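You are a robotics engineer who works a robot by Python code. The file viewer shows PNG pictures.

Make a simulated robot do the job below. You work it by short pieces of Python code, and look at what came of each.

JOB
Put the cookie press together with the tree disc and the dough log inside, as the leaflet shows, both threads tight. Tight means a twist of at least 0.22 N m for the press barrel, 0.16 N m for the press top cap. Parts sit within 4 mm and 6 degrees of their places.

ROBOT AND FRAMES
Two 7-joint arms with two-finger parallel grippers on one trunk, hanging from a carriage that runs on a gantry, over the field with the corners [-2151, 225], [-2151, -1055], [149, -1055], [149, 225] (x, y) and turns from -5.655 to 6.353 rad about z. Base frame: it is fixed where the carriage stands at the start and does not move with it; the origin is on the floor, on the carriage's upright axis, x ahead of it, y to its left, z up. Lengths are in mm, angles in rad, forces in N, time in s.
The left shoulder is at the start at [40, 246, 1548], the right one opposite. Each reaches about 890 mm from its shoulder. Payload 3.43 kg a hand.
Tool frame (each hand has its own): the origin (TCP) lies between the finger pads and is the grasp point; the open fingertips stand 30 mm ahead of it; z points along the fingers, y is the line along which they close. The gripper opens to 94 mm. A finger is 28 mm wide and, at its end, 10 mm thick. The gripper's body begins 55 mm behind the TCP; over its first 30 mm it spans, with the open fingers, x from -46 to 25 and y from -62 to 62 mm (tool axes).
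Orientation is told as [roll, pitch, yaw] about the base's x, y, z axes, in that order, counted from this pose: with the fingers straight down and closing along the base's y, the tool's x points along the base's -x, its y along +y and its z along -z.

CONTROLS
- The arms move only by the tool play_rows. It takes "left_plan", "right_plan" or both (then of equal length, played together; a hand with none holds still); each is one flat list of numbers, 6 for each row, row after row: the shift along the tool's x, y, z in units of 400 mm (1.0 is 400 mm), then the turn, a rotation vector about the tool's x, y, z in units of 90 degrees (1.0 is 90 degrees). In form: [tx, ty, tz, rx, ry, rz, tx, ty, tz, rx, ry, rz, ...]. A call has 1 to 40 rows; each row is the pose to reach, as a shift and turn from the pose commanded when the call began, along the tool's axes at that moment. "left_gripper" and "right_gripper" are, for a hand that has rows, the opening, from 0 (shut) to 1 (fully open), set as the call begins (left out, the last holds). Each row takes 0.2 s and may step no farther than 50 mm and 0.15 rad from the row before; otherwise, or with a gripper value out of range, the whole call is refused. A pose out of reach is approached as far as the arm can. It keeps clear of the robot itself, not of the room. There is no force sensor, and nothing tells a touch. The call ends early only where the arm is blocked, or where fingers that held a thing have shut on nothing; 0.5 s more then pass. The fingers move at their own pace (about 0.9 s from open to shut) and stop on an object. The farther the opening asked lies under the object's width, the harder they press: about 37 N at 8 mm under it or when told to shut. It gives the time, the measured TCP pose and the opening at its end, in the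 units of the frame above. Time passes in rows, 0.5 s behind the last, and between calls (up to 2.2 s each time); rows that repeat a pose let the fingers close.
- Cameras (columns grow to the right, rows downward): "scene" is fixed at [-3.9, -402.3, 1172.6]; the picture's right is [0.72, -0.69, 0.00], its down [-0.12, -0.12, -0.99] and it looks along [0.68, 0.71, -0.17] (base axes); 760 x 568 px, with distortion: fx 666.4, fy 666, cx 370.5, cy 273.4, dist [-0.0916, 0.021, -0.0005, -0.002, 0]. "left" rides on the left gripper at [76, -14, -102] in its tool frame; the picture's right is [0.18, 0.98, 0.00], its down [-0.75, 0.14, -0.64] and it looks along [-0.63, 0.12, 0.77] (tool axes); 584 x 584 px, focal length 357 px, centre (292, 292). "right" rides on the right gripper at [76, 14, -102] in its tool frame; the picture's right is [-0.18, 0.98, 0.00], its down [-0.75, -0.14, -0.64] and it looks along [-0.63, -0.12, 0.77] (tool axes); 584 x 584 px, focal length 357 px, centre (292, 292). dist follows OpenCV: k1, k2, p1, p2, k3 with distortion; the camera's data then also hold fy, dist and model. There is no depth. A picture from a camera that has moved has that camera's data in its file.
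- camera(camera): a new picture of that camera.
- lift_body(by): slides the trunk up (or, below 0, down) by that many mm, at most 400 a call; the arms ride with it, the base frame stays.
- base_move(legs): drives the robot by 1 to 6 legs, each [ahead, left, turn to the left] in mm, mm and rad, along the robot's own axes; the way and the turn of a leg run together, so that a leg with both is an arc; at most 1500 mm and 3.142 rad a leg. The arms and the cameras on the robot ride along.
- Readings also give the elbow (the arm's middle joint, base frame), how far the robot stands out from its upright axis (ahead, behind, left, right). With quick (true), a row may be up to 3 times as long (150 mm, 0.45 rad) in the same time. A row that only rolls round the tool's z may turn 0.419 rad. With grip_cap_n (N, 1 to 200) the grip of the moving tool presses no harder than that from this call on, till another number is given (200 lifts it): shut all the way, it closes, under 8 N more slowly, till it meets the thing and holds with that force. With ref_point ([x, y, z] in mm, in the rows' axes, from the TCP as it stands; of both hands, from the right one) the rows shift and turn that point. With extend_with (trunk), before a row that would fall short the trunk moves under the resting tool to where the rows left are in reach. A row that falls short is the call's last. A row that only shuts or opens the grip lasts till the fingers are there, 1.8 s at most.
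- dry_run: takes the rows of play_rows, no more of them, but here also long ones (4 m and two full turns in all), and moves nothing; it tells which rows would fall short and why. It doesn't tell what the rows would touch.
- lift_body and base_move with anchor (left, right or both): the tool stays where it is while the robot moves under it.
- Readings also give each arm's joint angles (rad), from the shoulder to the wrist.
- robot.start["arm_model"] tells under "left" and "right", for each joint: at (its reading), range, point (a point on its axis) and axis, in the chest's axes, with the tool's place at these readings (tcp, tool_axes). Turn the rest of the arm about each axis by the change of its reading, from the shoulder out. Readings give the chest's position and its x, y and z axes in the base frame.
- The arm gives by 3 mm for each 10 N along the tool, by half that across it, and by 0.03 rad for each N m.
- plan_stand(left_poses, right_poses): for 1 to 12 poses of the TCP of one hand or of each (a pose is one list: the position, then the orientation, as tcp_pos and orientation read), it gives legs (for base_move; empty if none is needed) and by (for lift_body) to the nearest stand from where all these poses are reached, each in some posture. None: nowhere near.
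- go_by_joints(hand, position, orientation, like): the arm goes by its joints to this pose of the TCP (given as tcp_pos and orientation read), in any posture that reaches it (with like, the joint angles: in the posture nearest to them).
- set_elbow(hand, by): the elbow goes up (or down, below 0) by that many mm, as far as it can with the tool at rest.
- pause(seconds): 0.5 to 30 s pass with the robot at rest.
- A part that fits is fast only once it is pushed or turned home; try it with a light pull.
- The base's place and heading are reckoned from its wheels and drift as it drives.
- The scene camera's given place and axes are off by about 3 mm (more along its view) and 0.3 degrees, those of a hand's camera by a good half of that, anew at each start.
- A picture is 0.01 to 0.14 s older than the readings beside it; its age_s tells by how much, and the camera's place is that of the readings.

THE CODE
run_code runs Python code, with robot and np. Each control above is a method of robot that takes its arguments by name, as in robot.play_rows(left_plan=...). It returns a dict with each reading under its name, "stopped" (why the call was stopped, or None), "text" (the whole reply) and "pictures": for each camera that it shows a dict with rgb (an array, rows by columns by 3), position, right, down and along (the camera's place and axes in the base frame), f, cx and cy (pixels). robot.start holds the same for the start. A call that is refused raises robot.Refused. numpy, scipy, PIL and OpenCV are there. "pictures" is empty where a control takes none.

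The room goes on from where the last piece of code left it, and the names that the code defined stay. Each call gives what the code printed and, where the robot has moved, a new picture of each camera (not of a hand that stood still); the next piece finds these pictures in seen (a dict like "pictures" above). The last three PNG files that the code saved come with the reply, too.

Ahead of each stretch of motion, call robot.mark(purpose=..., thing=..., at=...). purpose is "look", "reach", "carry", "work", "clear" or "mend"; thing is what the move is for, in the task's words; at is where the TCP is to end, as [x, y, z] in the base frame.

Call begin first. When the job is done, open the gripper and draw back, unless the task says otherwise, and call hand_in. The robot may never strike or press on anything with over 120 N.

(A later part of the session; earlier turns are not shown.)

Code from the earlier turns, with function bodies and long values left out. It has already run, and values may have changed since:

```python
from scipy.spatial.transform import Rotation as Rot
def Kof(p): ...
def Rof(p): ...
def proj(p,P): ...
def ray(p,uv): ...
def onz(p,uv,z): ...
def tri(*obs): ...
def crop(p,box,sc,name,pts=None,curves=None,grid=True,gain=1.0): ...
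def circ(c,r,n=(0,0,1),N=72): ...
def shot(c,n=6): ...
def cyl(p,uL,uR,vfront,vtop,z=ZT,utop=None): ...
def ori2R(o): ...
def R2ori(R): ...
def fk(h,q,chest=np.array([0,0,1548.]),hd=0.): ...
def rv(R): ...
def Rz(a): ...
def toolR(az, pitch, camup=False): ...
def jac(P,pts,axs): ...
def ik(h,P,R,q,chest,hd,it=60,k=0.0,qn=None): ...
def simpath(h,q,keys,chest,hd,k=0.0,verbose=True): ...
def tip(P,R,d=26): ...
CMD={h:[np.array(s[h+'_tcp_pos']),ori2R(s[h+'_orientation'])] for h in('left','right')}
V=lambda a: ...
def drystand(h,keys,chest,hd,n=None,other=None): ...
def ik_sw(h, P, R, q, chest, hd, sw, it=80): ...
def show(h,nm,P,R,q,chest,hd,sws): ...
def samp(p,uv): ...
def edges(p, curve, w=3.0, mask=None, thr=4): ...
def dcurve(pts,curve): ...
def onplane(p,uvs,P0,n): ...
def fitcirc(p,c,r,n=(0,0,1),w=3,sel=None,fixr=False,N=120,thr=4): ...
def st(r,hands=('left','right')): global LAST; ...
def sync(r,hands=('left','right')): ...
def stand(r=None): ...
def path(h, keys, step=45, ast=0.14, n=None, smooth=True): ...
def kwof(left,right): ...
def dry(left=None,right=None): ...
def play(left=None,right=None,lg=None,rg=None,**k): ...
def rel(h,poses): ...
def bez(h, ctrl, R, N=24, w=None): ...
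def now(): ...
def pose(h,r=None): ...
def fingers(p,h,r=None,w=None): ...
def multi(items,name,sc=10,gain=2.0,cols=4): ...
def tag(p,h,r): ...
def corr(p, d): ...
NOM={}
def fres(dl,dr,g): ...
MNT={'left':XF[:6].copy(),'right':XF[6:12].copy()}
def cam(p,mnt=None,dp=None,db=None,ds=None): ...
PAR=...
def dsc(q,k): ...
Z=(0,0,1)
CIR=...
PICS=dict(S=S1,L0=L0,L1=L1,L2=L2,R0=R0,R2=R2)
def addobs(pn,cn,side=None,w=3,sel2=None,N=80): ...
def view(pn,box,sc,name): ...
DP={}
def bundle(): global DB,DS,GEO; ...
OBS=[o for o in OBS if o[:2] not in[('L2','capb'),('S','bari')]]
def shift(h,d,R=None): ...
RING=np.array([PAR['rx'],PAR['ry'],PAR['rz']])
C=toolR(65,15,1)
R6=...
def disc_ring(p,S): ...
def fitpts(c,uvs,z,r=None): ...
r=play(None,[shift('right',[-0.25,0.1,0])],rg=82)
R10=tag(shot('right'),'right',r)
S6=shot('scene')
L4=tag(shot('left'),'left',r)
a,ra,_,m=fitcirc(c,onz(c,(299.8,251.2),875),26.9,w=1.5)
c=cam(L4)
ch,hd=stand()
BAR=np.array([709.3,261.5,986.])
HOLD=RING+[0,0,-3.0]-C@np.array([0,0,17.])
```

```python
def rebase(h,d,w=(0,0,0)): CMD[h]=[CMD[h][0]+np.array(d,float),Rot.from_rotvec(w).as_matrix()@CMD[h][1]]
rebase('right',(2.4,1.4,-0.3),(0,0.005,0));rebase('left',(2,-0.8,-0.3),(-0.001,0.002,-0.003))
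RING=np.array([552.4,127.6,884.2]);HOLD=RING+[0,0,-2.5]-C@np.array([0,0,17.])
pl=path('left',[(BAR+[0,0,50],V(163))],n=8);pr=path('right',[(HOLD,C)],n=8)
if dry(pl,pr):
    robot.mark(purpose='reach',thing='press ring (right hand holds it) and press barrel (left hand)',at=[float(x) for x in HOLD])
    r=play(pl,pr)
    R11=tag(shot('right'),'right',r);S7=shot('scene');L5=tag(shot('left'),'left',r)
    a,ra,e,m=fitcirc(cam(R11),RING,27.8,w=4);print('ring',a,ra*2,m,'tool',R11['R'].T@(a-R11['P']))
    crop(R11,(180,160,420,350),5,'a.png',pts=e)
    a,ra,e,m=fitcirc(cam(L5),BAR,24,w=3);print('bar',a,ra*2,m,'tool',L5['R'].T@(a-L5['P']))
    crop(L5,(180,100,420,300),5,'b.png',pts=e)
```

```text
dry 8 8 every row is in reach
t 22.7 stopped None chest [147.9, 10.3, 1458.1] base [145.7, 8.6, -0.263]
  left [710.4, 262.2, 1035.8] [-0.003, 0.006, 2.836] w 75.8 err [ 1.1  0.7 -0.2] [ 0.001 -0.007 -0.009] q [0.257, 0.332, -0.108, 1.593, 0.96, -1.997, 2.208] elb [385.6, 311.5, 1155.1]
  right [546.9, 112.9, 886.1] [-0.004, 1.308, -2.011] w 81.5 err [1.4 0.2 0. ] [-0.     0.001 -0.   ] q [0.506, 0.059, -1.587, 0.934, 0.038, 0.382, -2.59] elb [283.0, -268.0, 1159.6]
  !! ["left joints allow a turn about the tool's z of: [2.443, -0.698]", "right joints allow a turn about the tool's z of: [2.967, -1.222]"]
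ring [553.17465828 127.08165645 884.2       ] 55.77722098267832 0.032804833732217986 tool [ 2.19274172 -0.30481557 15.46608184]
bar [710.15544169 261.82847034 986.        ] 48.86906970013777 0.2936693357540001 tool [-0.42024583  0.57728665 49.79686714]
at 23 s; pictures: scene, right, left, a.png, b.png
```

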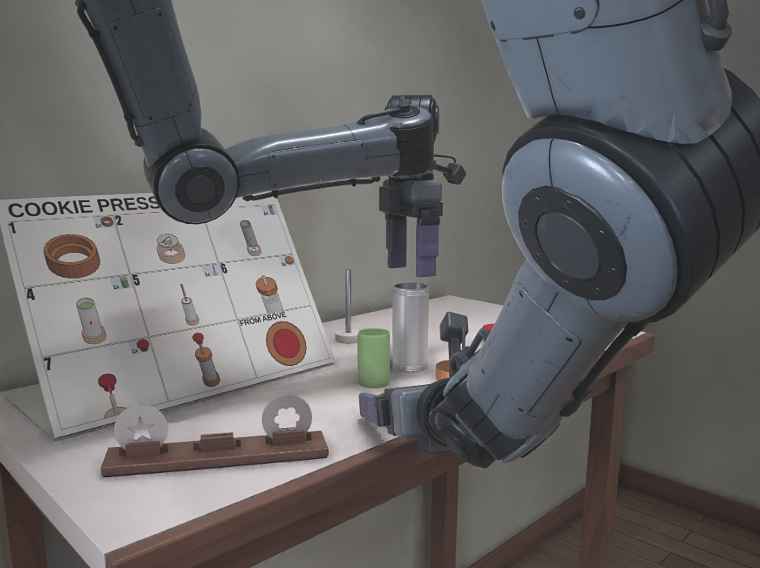

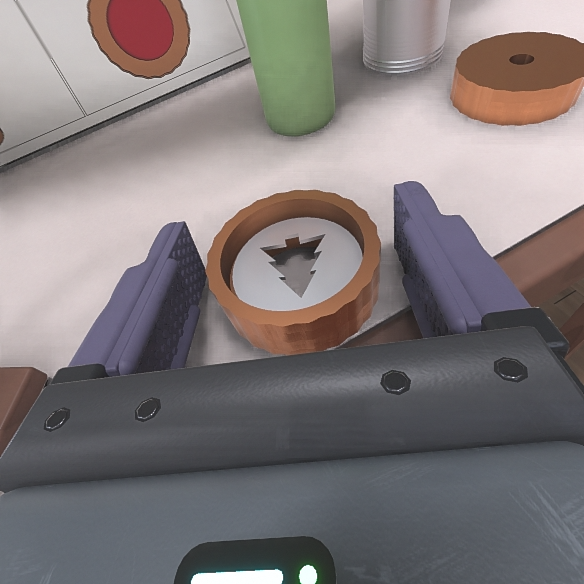

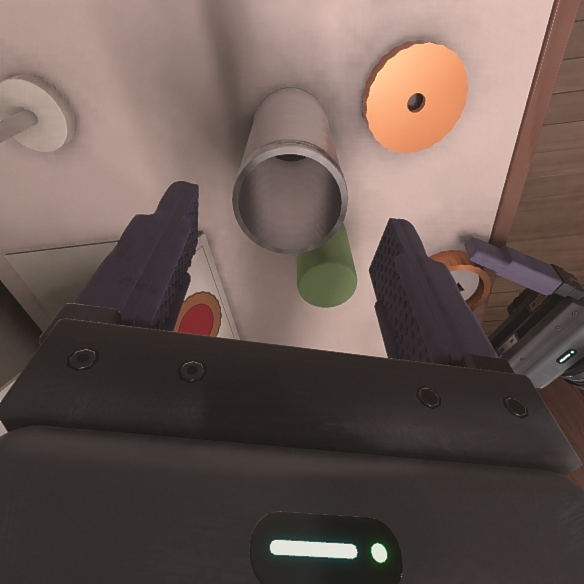

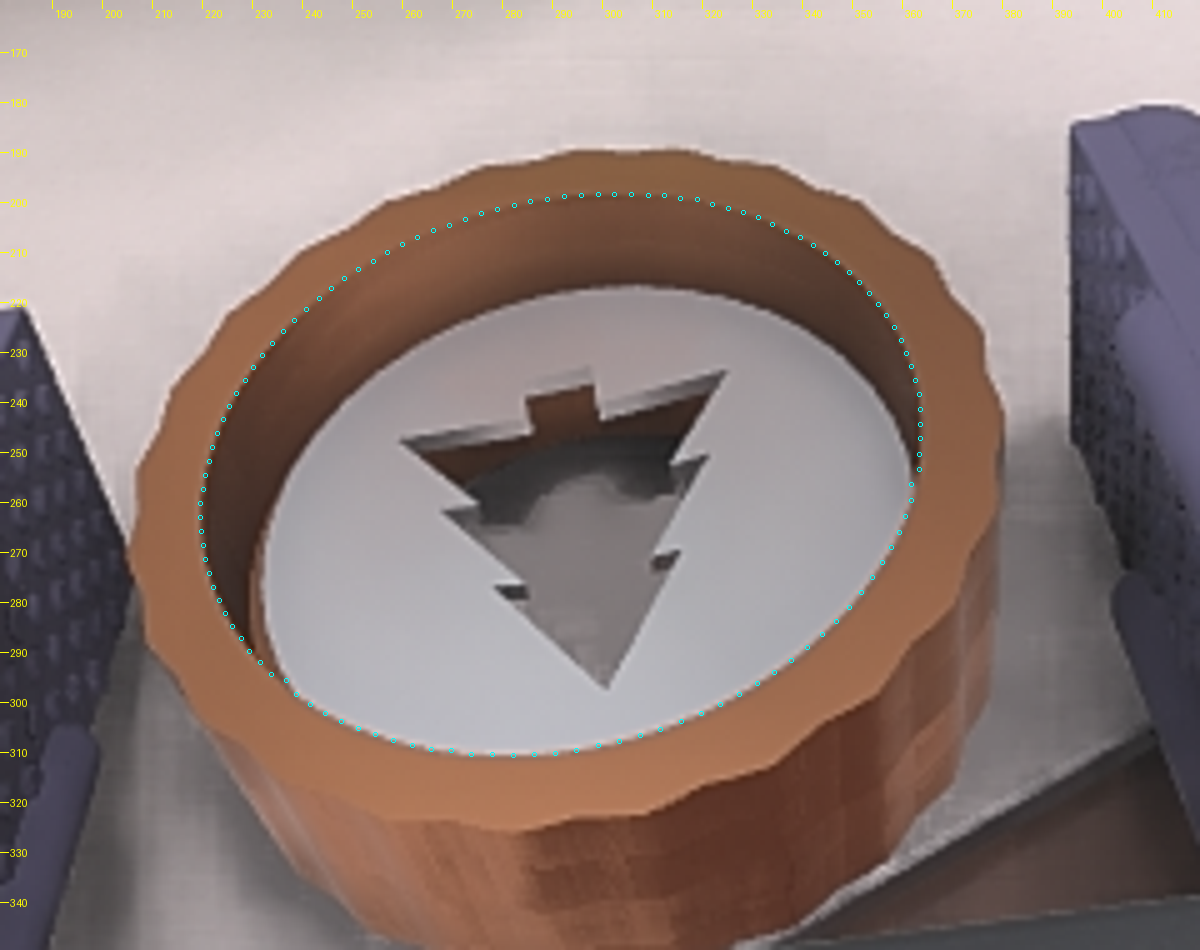

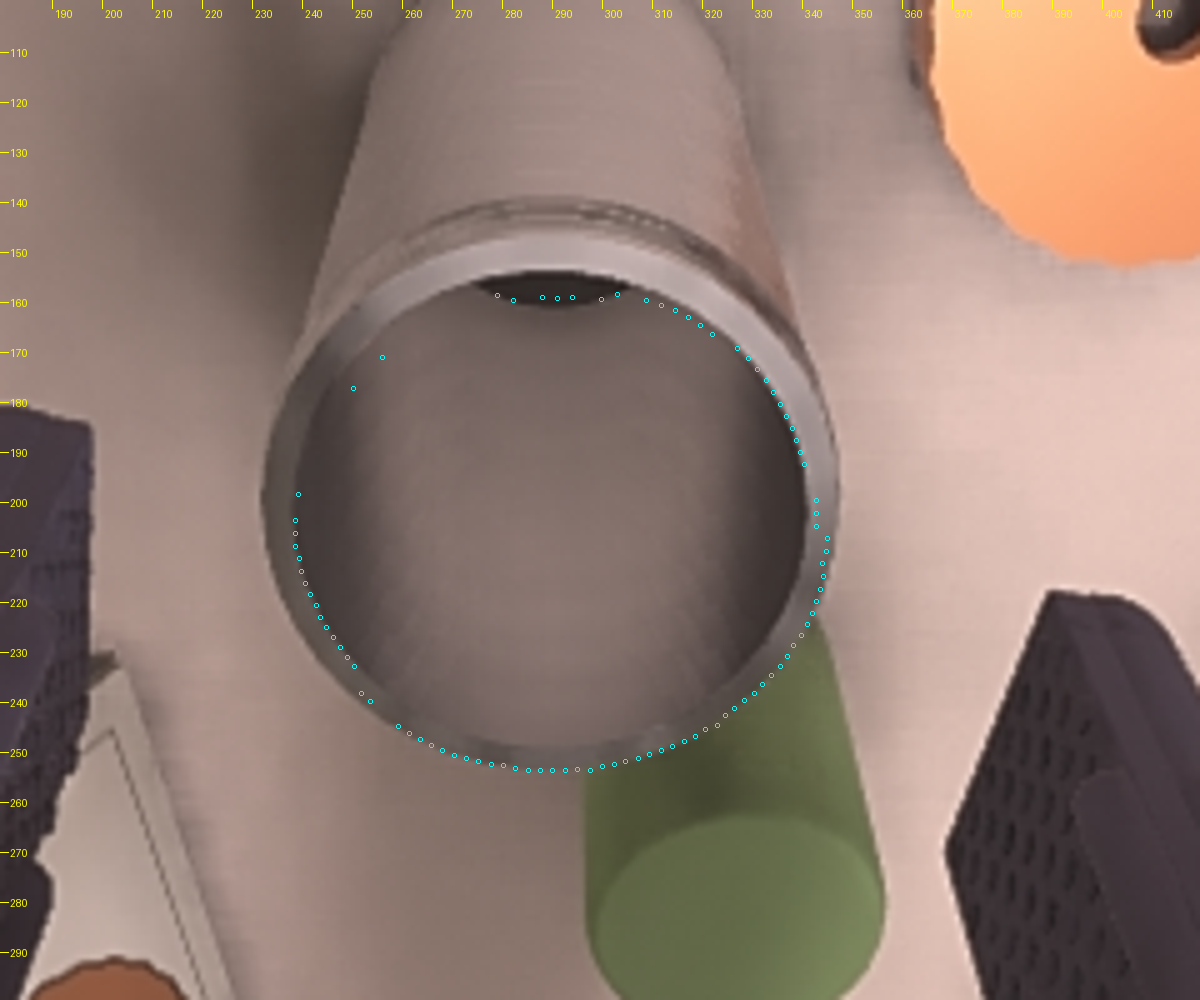

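```python
c=cam(L5)
b=fitpts(c,[(289,153.7),(238.5,201),(341,200),(290,249),(255,166),(325,167)],986);print(b)
PAR.update(ex=b[0][0],ey=b[0][1],bro=27.,bz=986);
CIR.update(bar2i=lambda q:((q['ex'],q['ey'],q['bz']),q['bri'],Z),bar2o=lambda q:((q['ex'],q['ey'],q['bz']),q['bro'],Z),bar2b=lambda q:((q['ex'],q['ey'],q['zt']),q['bro'],Z),bar2bi=lambda q:((q['ex'],q['ey'],q['zt']),q['bri'],Z))
PICS.update(L4=L4,L5=L5,R10=R10,R11=R11,R6=R6,S7=S7)
addobs('L5','bar2i',w=1.5);addobs('L5','bar2o',-1,w=1.5)
addobs('L5','capo',-1,w=3);addobs('L5','caph',N=24);addobs('L4','capo',-1,w=3);addobs('L4','caph',N=24)
addobs('R6','caph',N=24);addobs('R10','ringi',w=1.5);addobs('R11','ringi',w=3);addobs('R11','caph',N=24,w=2)
addobs('R11','bar2b',1,w=2);addobs('S7','bar2b',1,w=1.5)
bundle()
cv=lambda pn,ks:[proj(cam(PICS[pn],dp=DP.get(pn)),circ(*CIR[k](PAR))) for k in ks]
multi([(S7,(385,270,435,300),cv('S7',['bar2i'])),(S7,(385,350,435,380),cv('S7',['bar2b']))],'a.png',sc=14,gain=1)
crop(R11,(350,0,584,130),6,'b.png',curves=cv('R11',['bar2b','capo','caph','capb']))
crop(L5,(180,70,420,300),5,'c.png',curves=cv('L5',['bar2b','bar2i','bar2o','bar2bi']))
```

```text
(array([712.52981522, 262.46283795, 986.        ]), np.float64(23.762097226450187), array([ 0., -0.,  0.,  0.,  0., -0.]))
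L5 bar2i [712.6 262.5 986. ] 47.6 0.05 77
L5 bar2o [712.7 262.4 986. ] 53.5 0.05 36
L5 capo [723.5 177.7 878.1] 65.0 0.15 36
L5 caph [723.2 177.6 878.1] 11.3 0.06 25
L4 capo [721.4 175.6 878.1] 65.3 0.19 37
L4 caph [721.2 175.5 878.1] 11.5 0.06 25
R6 caph [720.  177.6 878.1] 11.8 0.04 25
R10 ringi [552.3 127.7 883.9] 56.1 0.04 81
R11 ringi [553.2 127.3 883.9] 55.9 0.04 81
R11 caph [721.4 176.3 878.1] 11.8 0.05 25
R11 bar2b [712.1 264.7 860.2] 53.3 0.28 36
S7 bar2b [713.3 265.6 860.2] 56.9 0.91 35
rms 0.6945224233701789
[ -0.0125   0.7554   0.6992  -0.0025   0.0028   0.0008   0.0894  -1.1727   2.8383   0.0021   0.0021   0.001   13.7193  29.7023   1.0413  23.8937 -64.5202  21.7866  39.7642  -0.149   -0.2604   0.5505
  -0.002   -0.0013  -0.0017   1.1897   0.2897  -0.0018]
{'zt': (860.32, 0.4), 'rx': (552.87, 0.2), 'ry': (127.33, 0.3), 'rz': (883.78, 0.4), 'rri': (27.88, 0.1), 'rro': (33.7, 0.1), 'cx': (720.61, 0.3), 'cy': (176.11, 0.3), 'cz': (877.66, 0.4), 'cr': (32.64, 0.1), 'ch': (5.8, 0.0), 'bx': (805.78, 0.4), 'by': (286.5, 0.3), 'bz': (986.31, 0.7), 'bri': (24.0, 0.1), 'dx': (614.3, 50.0), 'dy': (243.8, 50.0), 'dz': (936.0, 50.0), 'dr': (21.5, 50.0), 'kx': (330.32, 0.5), 'ky': (185.34, 0.7), 'kz': (898.41, 0.3), 'kr': (26.92, 0.1), 'kaz': (1.04, 0.0), 'k1': (-75.5, 50.0), 'k2': (75.5, 50.0), 'ex': (710.63, 0.3), 'ey': (262.55, 0.3), 'bro': (26.85, 0.1)}
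{'L0': array([ 0.093,  0.159, -0.   ,  0.   , -0.   ,  0.   ]), 'L1': array([-0.238, -0.098, -0.062, -0.   ,  0.   ,  0.001]), 'L2': array([ 0.913,  0.01 , -0.248, -0.   , -0.001,  0.001]), 'R0': array([-0.076, -0.176, -0.029, -0.   ,  0.   ,  0.   ]), 'R2': array([-0.001,  0.19 ,  0.182,  0.   , -0.   ,  0.   ]), 'R3': array([ 0.145, -0.374,  0.08 ,  0.   , -0.   , -0.   ]), 'L4': array([-0.07 ,  0.498, -0.124,  0.001,  0.   , -0.   ]), 'L5': array([-0.865,  0.221,  1.56 , -0.005,  0.004, -0.001]), 'R10': array([ 0.544, -0.161, -0.887, -0.   , -0.   , -0.   ]), 'R11': array([-0.326,  0.299, -0.159, -0.003,  0.001, -0.001]), 'R6': array([ 0.398, -0.839,  0.033, -0.001, -0.   , -0.001])}
at 23 s; pictures: a.png, b.png, c.png
```

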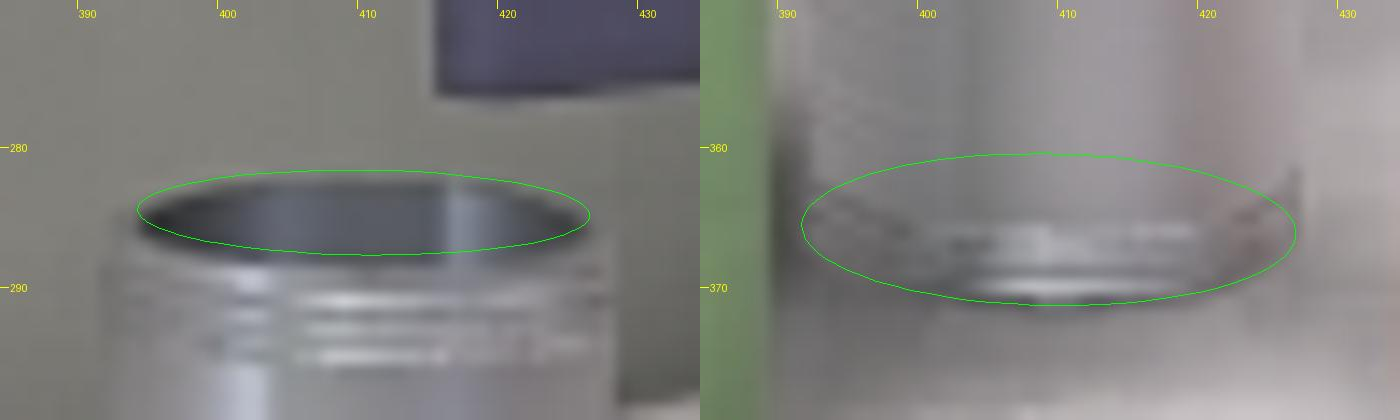

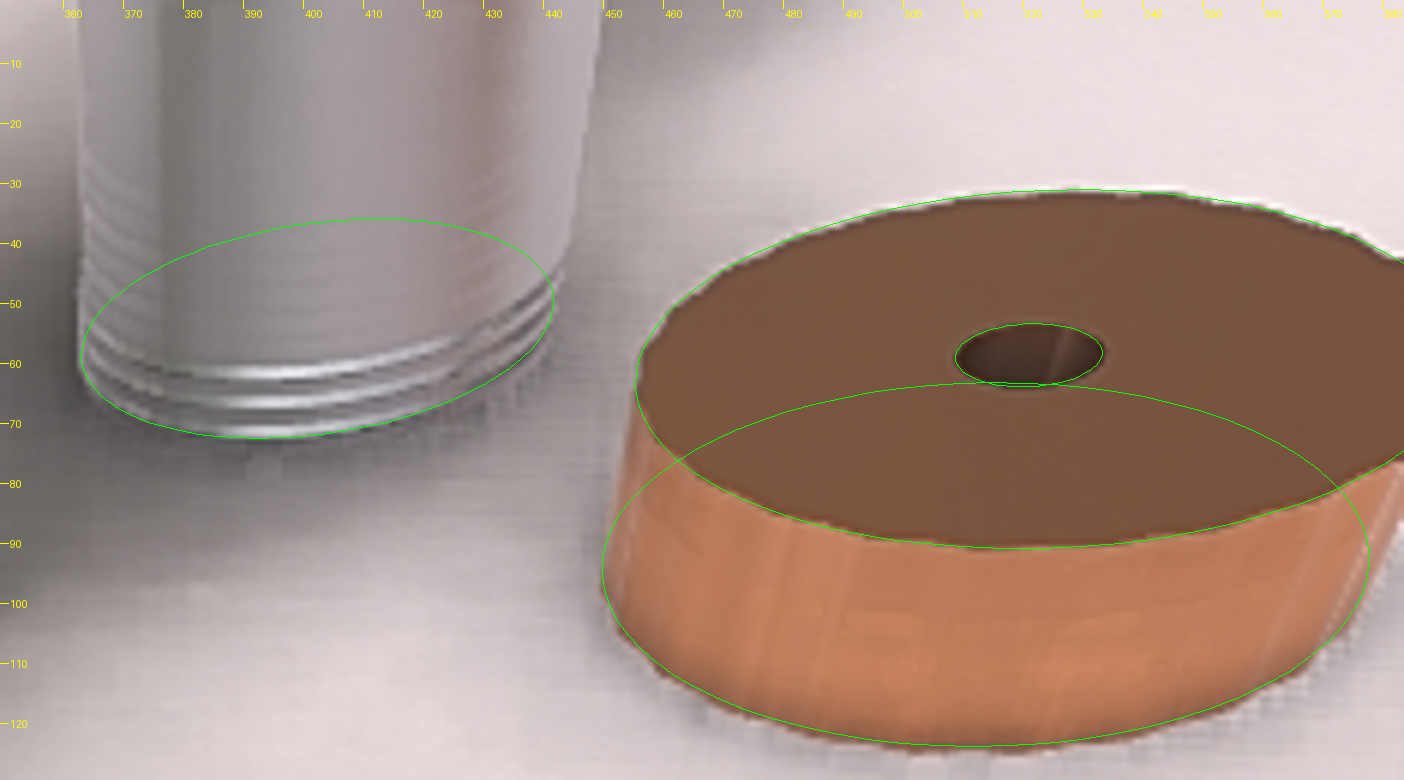

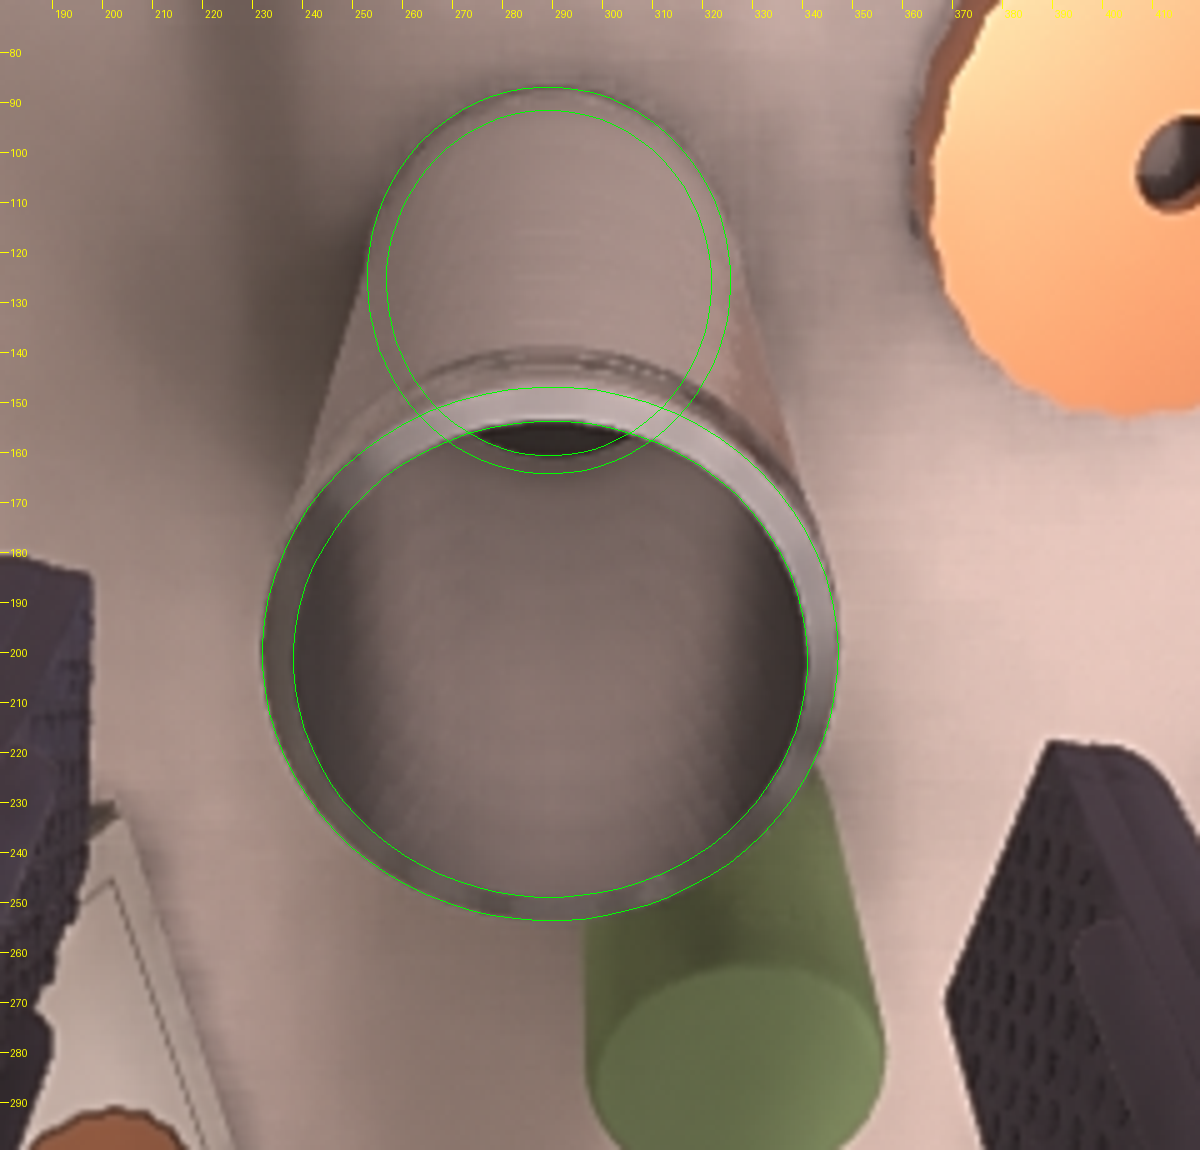

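```python
OBS=[o for o in OBS if o[:2] not in[('S7','bar2b')]]
BAR=np.array([710.4,262.3,985.5])
pl=path('left',[(BAR+[0,0,-14],V(163))],step=20);pr=[shift('right',[0,0,0])]
r=play(pl,pr,lg=66,rg=0,grip_cap_n=200)
L6=tag(shot('left'),'left',r);R12=tag(shot('right'),'right',r);S8=shot('scene')
def tcam(p): q=dict(corr(NOM[p['hand']],MNT[p['hand']]));q['rgb']=p['rgb'];return q
crop(L6,(160,180,430,380),5,'a.png',gain=1.5,curves=[proj(tcam(L6),circ((0,0,-14),rr)) for rr in(24,26.9)]+[proj(tcam(L6),circ((0,0,111),26.9))])
```

```text
t 24.3 stopped None chest [147.9, 10.3, 1458.1] base [145.7, 8.6, -0.263]
  left [709.7, 259.5, 972.5] [0.0, 0.0, 2.844] w 66.3 err [-0.7 -2.8  1. ] [-0.    -0.    -0.001] q [0.255, 0.18, 0.009, 1.428, 0.974, -1.778, 2.087] elb [376.5, 270.3, 1140.3]
  right [546.9, 113.2, 886.1] [-0.005, 1.31, -2.013] w 66.5 err [1.4 0.5 0. ] [ 0.001  0.001 -0.001] q [0.506, 0.058, -1.587, 0.932, 0.038, 0.382, -2.588] elb [284.1, -267.6, 1159.8]
  !! ["left joints allow a turn about the tool's z of: [6.283, -1.222]", "right joints allow a turn about the tool's z of: [2.967, -1.222]"]
at 24 s; pictures: scene, right, left, a.png
```

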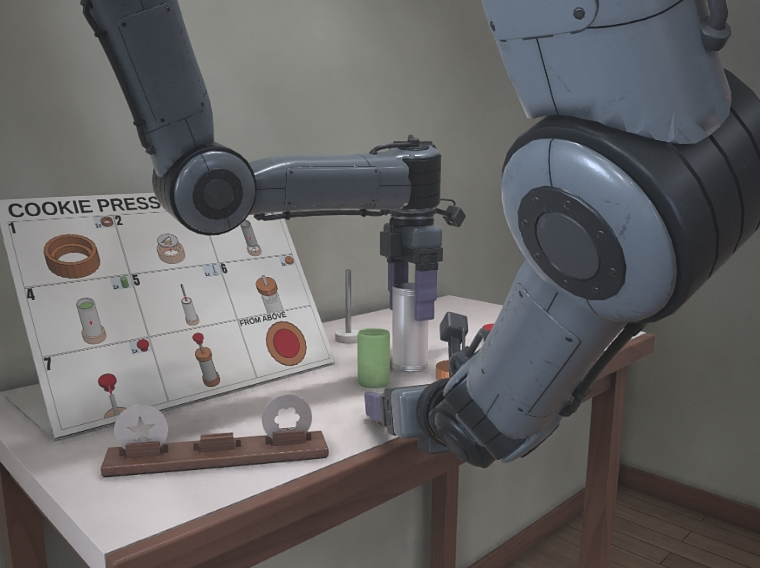

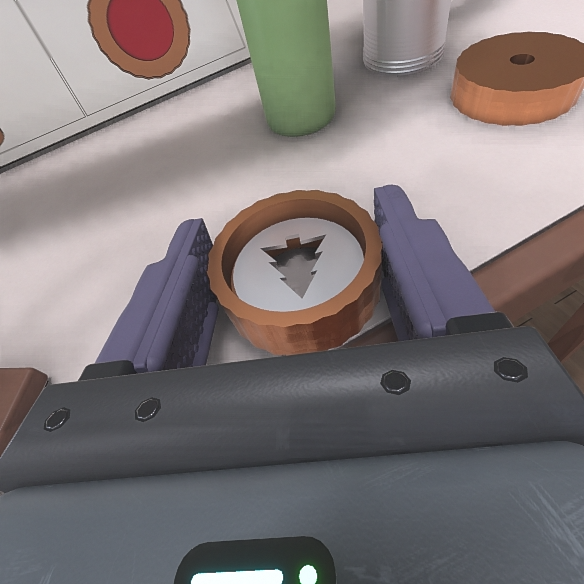

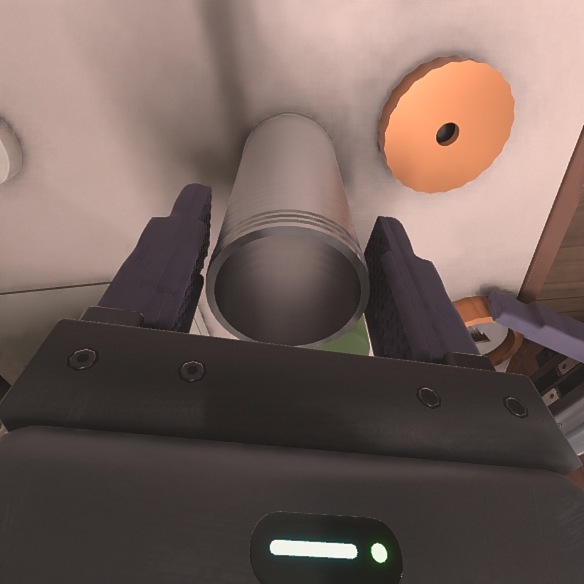

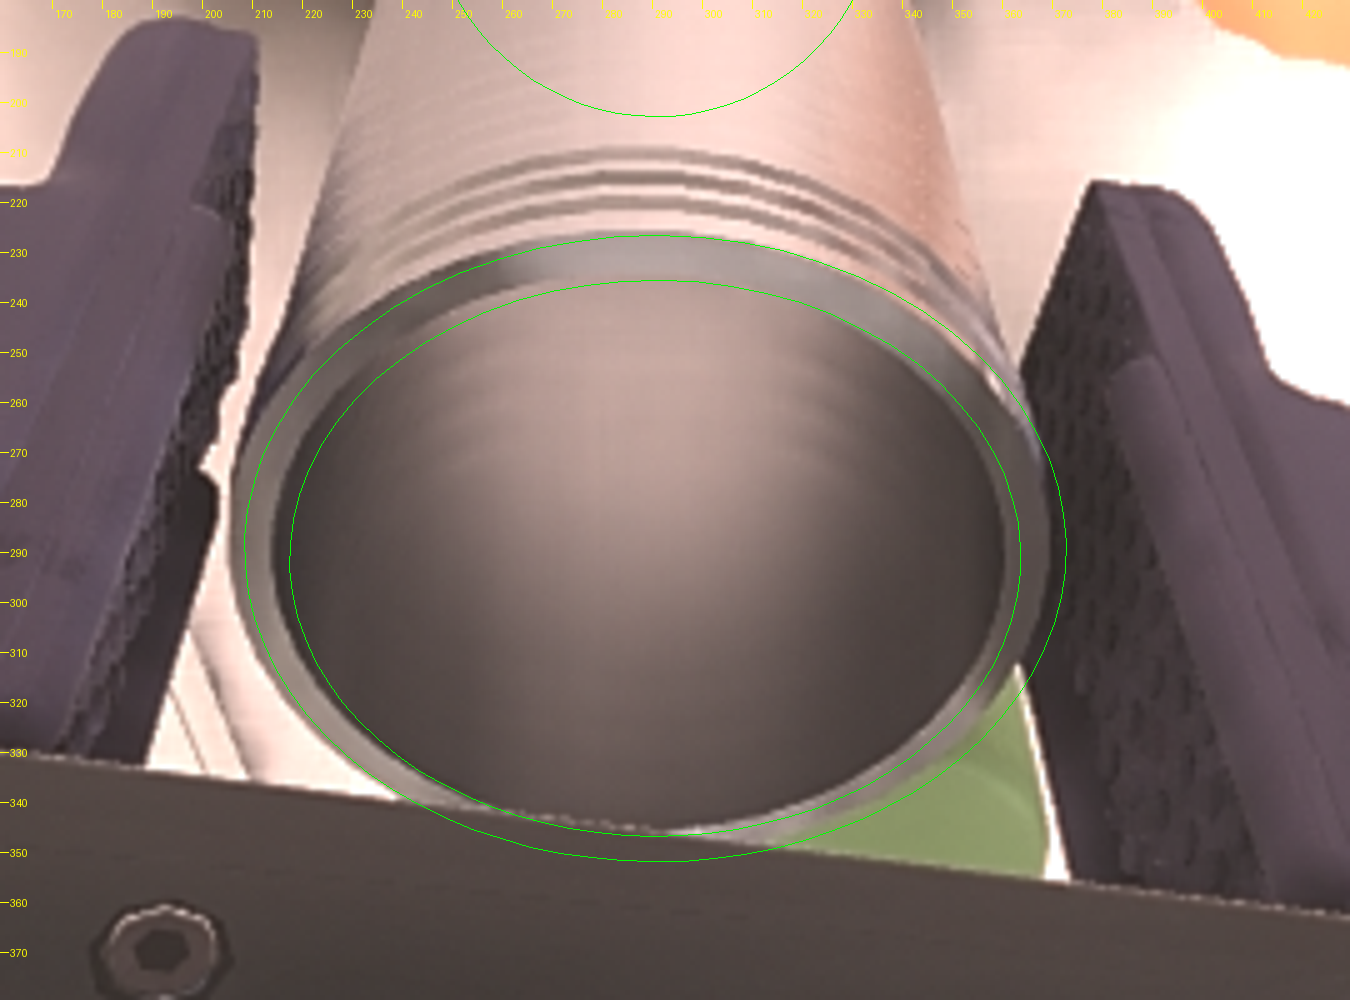

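```python
r=play([shift('left',[0.3,0.5,0])],None,lg=0,grip_cap_n=20)
L7=tag(shot('left'),'left',r)
a,ra,e,m=fitcirc(tcam(L7),(0.3,0,-14),24,w=2.5,sel=lambda cv,d:cv[:,1]<335);print('barrel top in tool',a,2*ra,m)
RING=np.array([553.0,127.3,883.8])
p0=CMD['left'][0];zc=p0[2]+46
ks=[(p0+[0,0,14],V(163))]
CM=CMD['left'];CMD['left']=[ks[0][0],V(163)]
ks+=bez('left',[(p0[0],p0[1],zc+8),(695,160,zc+4),(600,150,zc+4),(RING[0],RING[1],zc+6),(RING[0],RING[1],p0[2]+23.5+8)],V(163));CMD['left']=CM
pl=path('left',ks,step=24)
print(np.round([p for p,_ in pl]))
dry(pl+[(pl[-1][0]-[0,0,14],V(163))]+[(pl[-1][0]-[0,0,14],V(163-20*i)) for i in range(1,19)])
```

```text
t 25.5 stopped None chest [147.9, 10.2, 1458.1] base [145.7, 8.6, -0.263]
  left [710.9, 261.3, 971.0] [0.0, 0.0, 2.844] w 53.1 err [ 0.2 -1.5 -0.5] [-0.    -0.    -0.001] q [0.255, 0.182, 0.012, 1.428, 0.974, -1.778, 2.084] elb [373.7, 264.8, 1142.2]
  !! ["left joints allow a turn about the tool's z of: [6.283, -1.222]"]
barrel top in tool [  0.74855795  -0.21575901 -14.        ] 47.881145635037164 0.031704849771880816
[[ 711.  263.  983.]
 [ 708.  253. 1002.]
 [ 700.  234. 1012.]
 [ 689.  215. 1016.]
 [ 674.  198. 1019.]
 [ 658.  182. 1020.]
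 [ 640.  169. 1021.]
 [ 620.  157. 1021.]
 [ 600.  147. 1020.]
 [ 579.  138. 1018.]
 [ 559.  130. 1012.]
 [ 553.  127. 1003.]]
dry 31 0 left hand would fall short: row 23, 24, 25, 26, 27, 28, 29, 30, 31 (row 23: the arm would meet the robot's body; short by 0.0 mm and 0.349 rad; another posture of the arm reaches the last pose; with extend_with the robot looks for a place from which the rows are in reach)
at 26 s; pictures: scene, left
```

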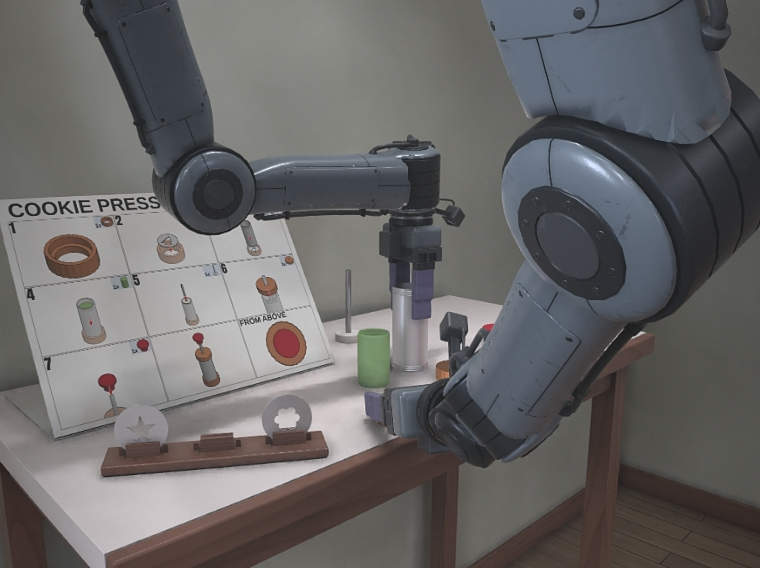

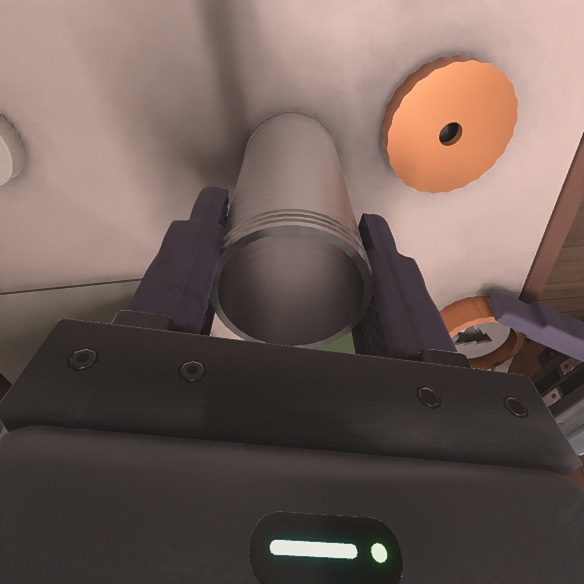

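```python
robot.mark(purpose='carry',thing='press barrel',at=[553.,127.3,990.])
r=play(pl)
L8=tag(shot('left'),'left',r);R13=tag(shot('right'),'right',r);S9=shot('scene')
P,R=pose('left');Bb=P+R@np.array([0.7,-0.2,111]);Bt=P+R@np.array([0.7,-0.2,-14]);print(Bb,Bt)
c=cam(R13);a,ra,e,m=fitcirc(cam(R12),RING,27.9,w=2);print('ring',a,ra*2,m);RINGR=a
crop(R13,(170,130,430,360),5,'a.png',curves=[proj(c,circ(Bb,26.9)),proj(c,circ(a,ra))])
crop(L8,(200,70,400,230),6,'b.png',curves=[proj(cam(L8),circ(Bb,26.9)),proj(cam(L8),circ(a,ra)),proj(cam(L8),circ(a,33.7))])
```

```text
t 28.3 stopped None chest [146.5, 9.2, 1458.5] base [145.7, 8.6, -0.263]
  left [551.3, 128.0, 1002.6] [0.0, 0.0, 2.843] w 53.1 err [-1.7  0.7 -0.4] [-0.    -0.    -0.002] q [-0.012, 0.38, -0.555, 1.998, 1.005, -1.946, 2.726] elb [296.1, 339.8, 1136.7]
  !! ["left joints allow a turn about the tool's z of: [2.793, -0.349]"]
[552.02786109 127.98522749 891.6       ] [ 552.02786109  127.98522749 1016.6       ]
ring [553.60407242 127.02486808 883.8       ] 55.904378465814325 0.04491520671244231
at 28 s; pictures: scene, left, a.png, b.png
```

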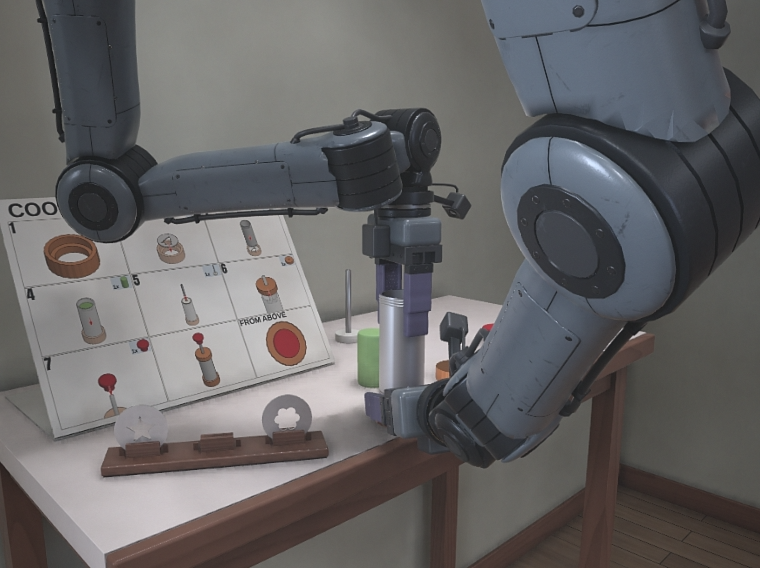

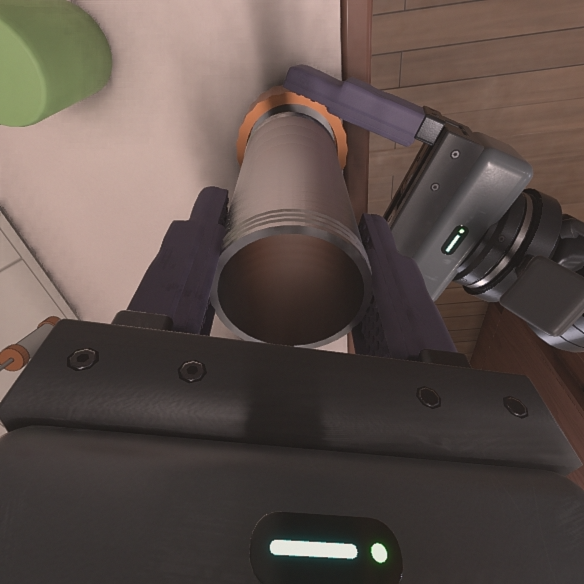

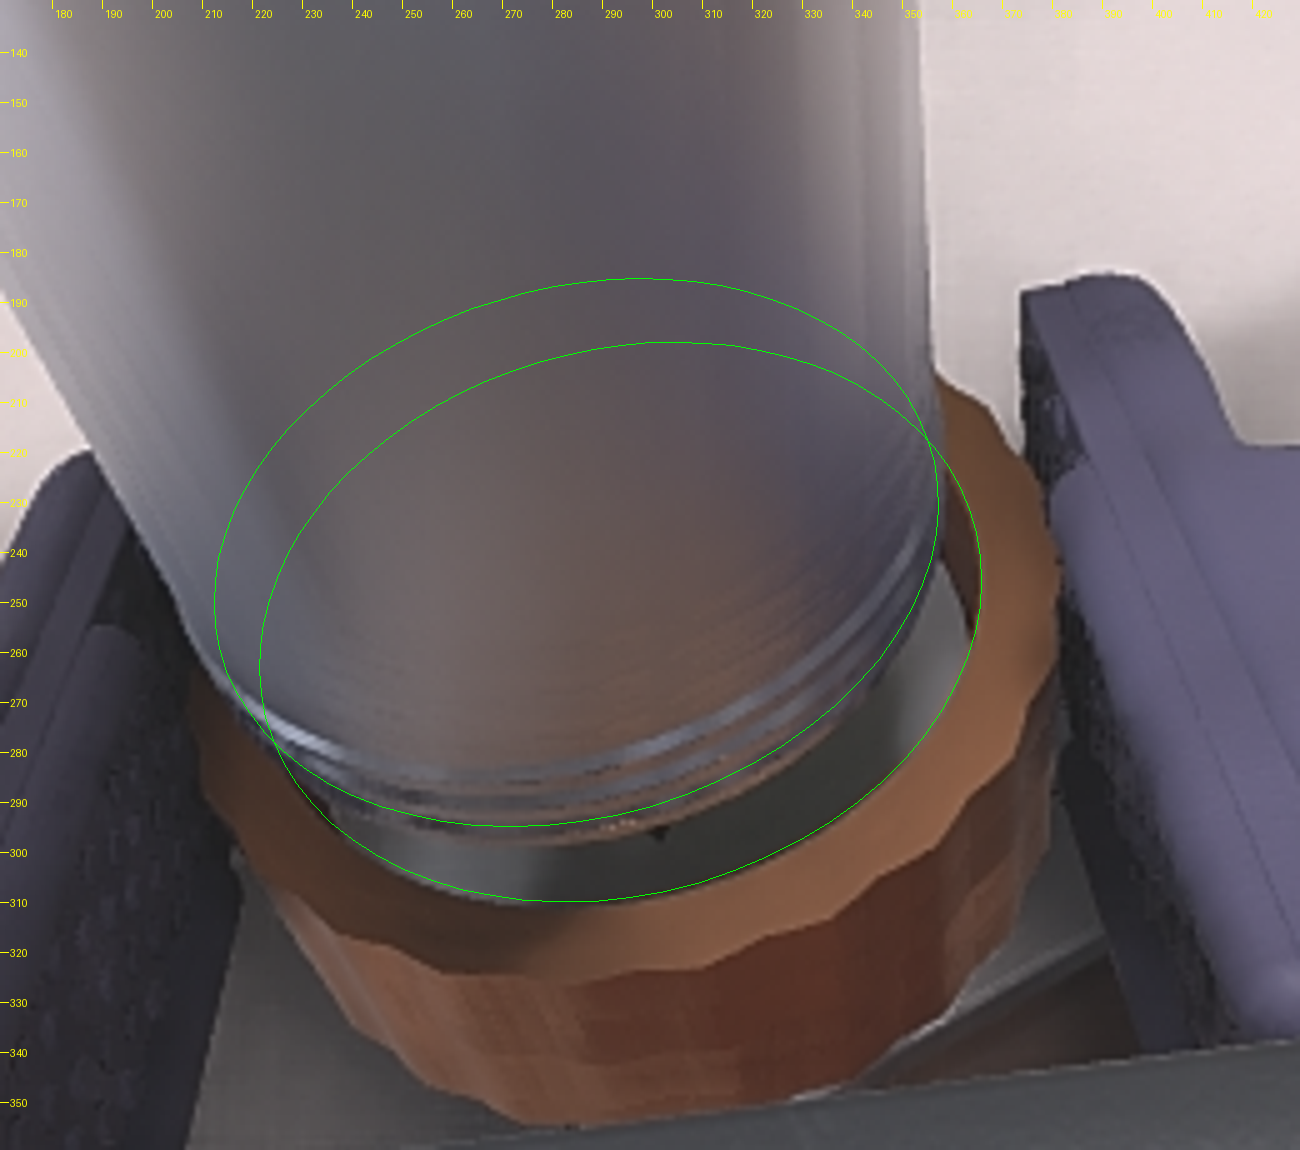

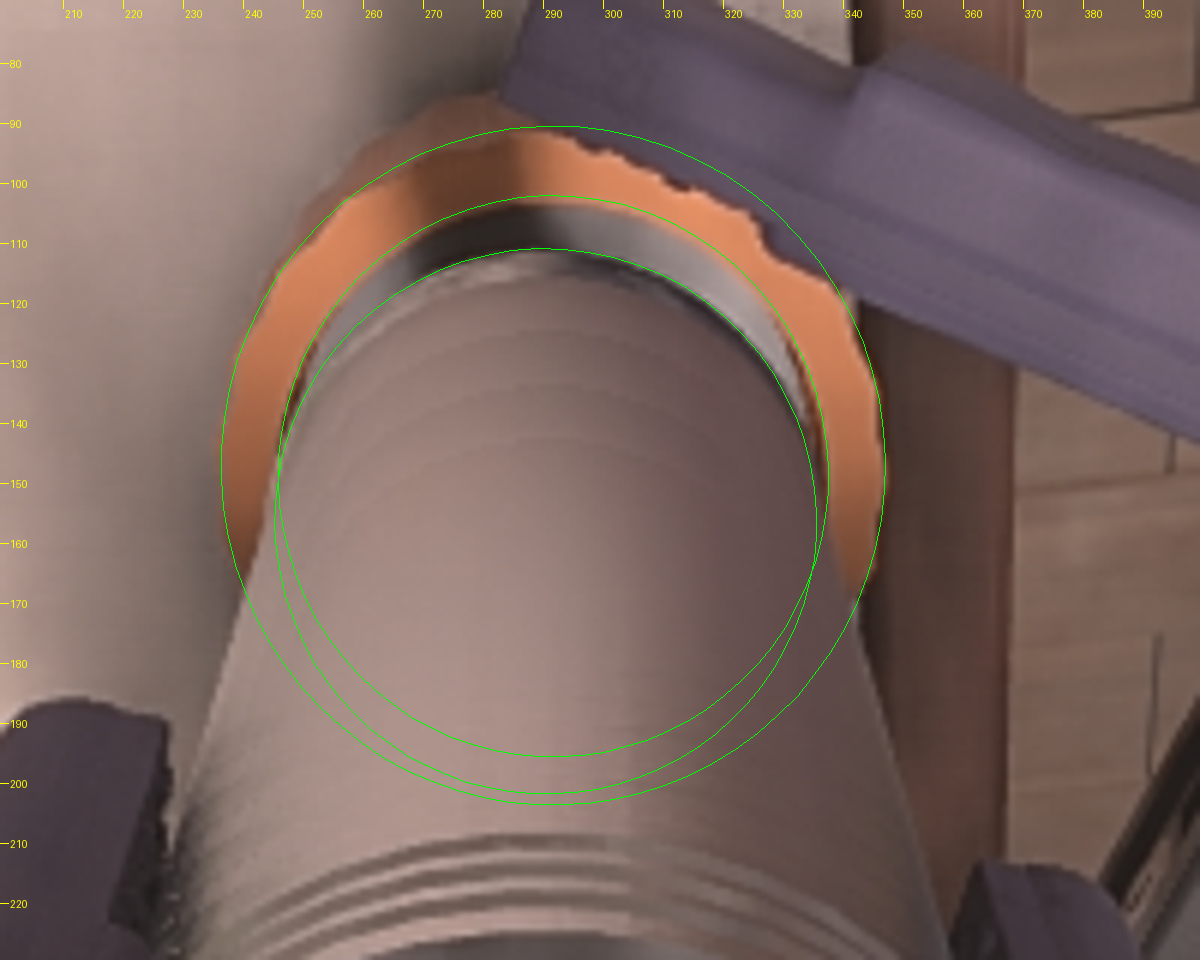

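```python
r=play([shift('left',[0.7,-0.4,-4]),shift('left',[0.7,-0.4,-7]),shift('left',[0.7,-0.4,-10]),shift('left',[0.7,-0.4,-12]),shift('left',[0.7,-0.4,-13.5])])
def look(r,box=(170,170,430,360)):
    L=tag(shot('left',4),'left',r);Rr=tag(shot('right',4),'right',r);S=shot('scene',4)
    crop(Rr,box,5,'a.png',gain=1.3);return L,Rr,S
L9,R14,S10=look(r)
a,ra,e,m=fitcirc(tcam(L9),(0.3,0,-14),24,w=2.5,sel=lambda cv,d:cv[:,1]<335);print('barrel top in tool',a,2*ra,m)
crop(L9,(200,70,400,230),6,'b.png')
print(r['right_tcp_pos'],r['right_orientation'])
```

```text
t 29.4 stopped None chest [146.6, 9.3, 1458.6] base [145.7, 8.6, -0.263]
  left [552.0, 127.3, 992.0] [0.0, 0.0, 2.844] w 53.1 err [-1.7  0.4  2.5] [-0.    -0.    -0.001] q [-0.023, 0.354, -0.543, 1.965, 1.014, -1.913, 2.697] elb [293.5, 331.1, 1135.2]
  !! ["left joints allow a turn about the tool's z of: [2.967, -0.349]"]
barrel top in tool [  0.78031572  -0.21570713 -14.        ] 47.8343369851858 0.0320546589754116
[546.6, 112.8, 886.2] [-0.007, 1.308, -2.012]
at 29 s; pictures: scene, left, a.png, b.png
```

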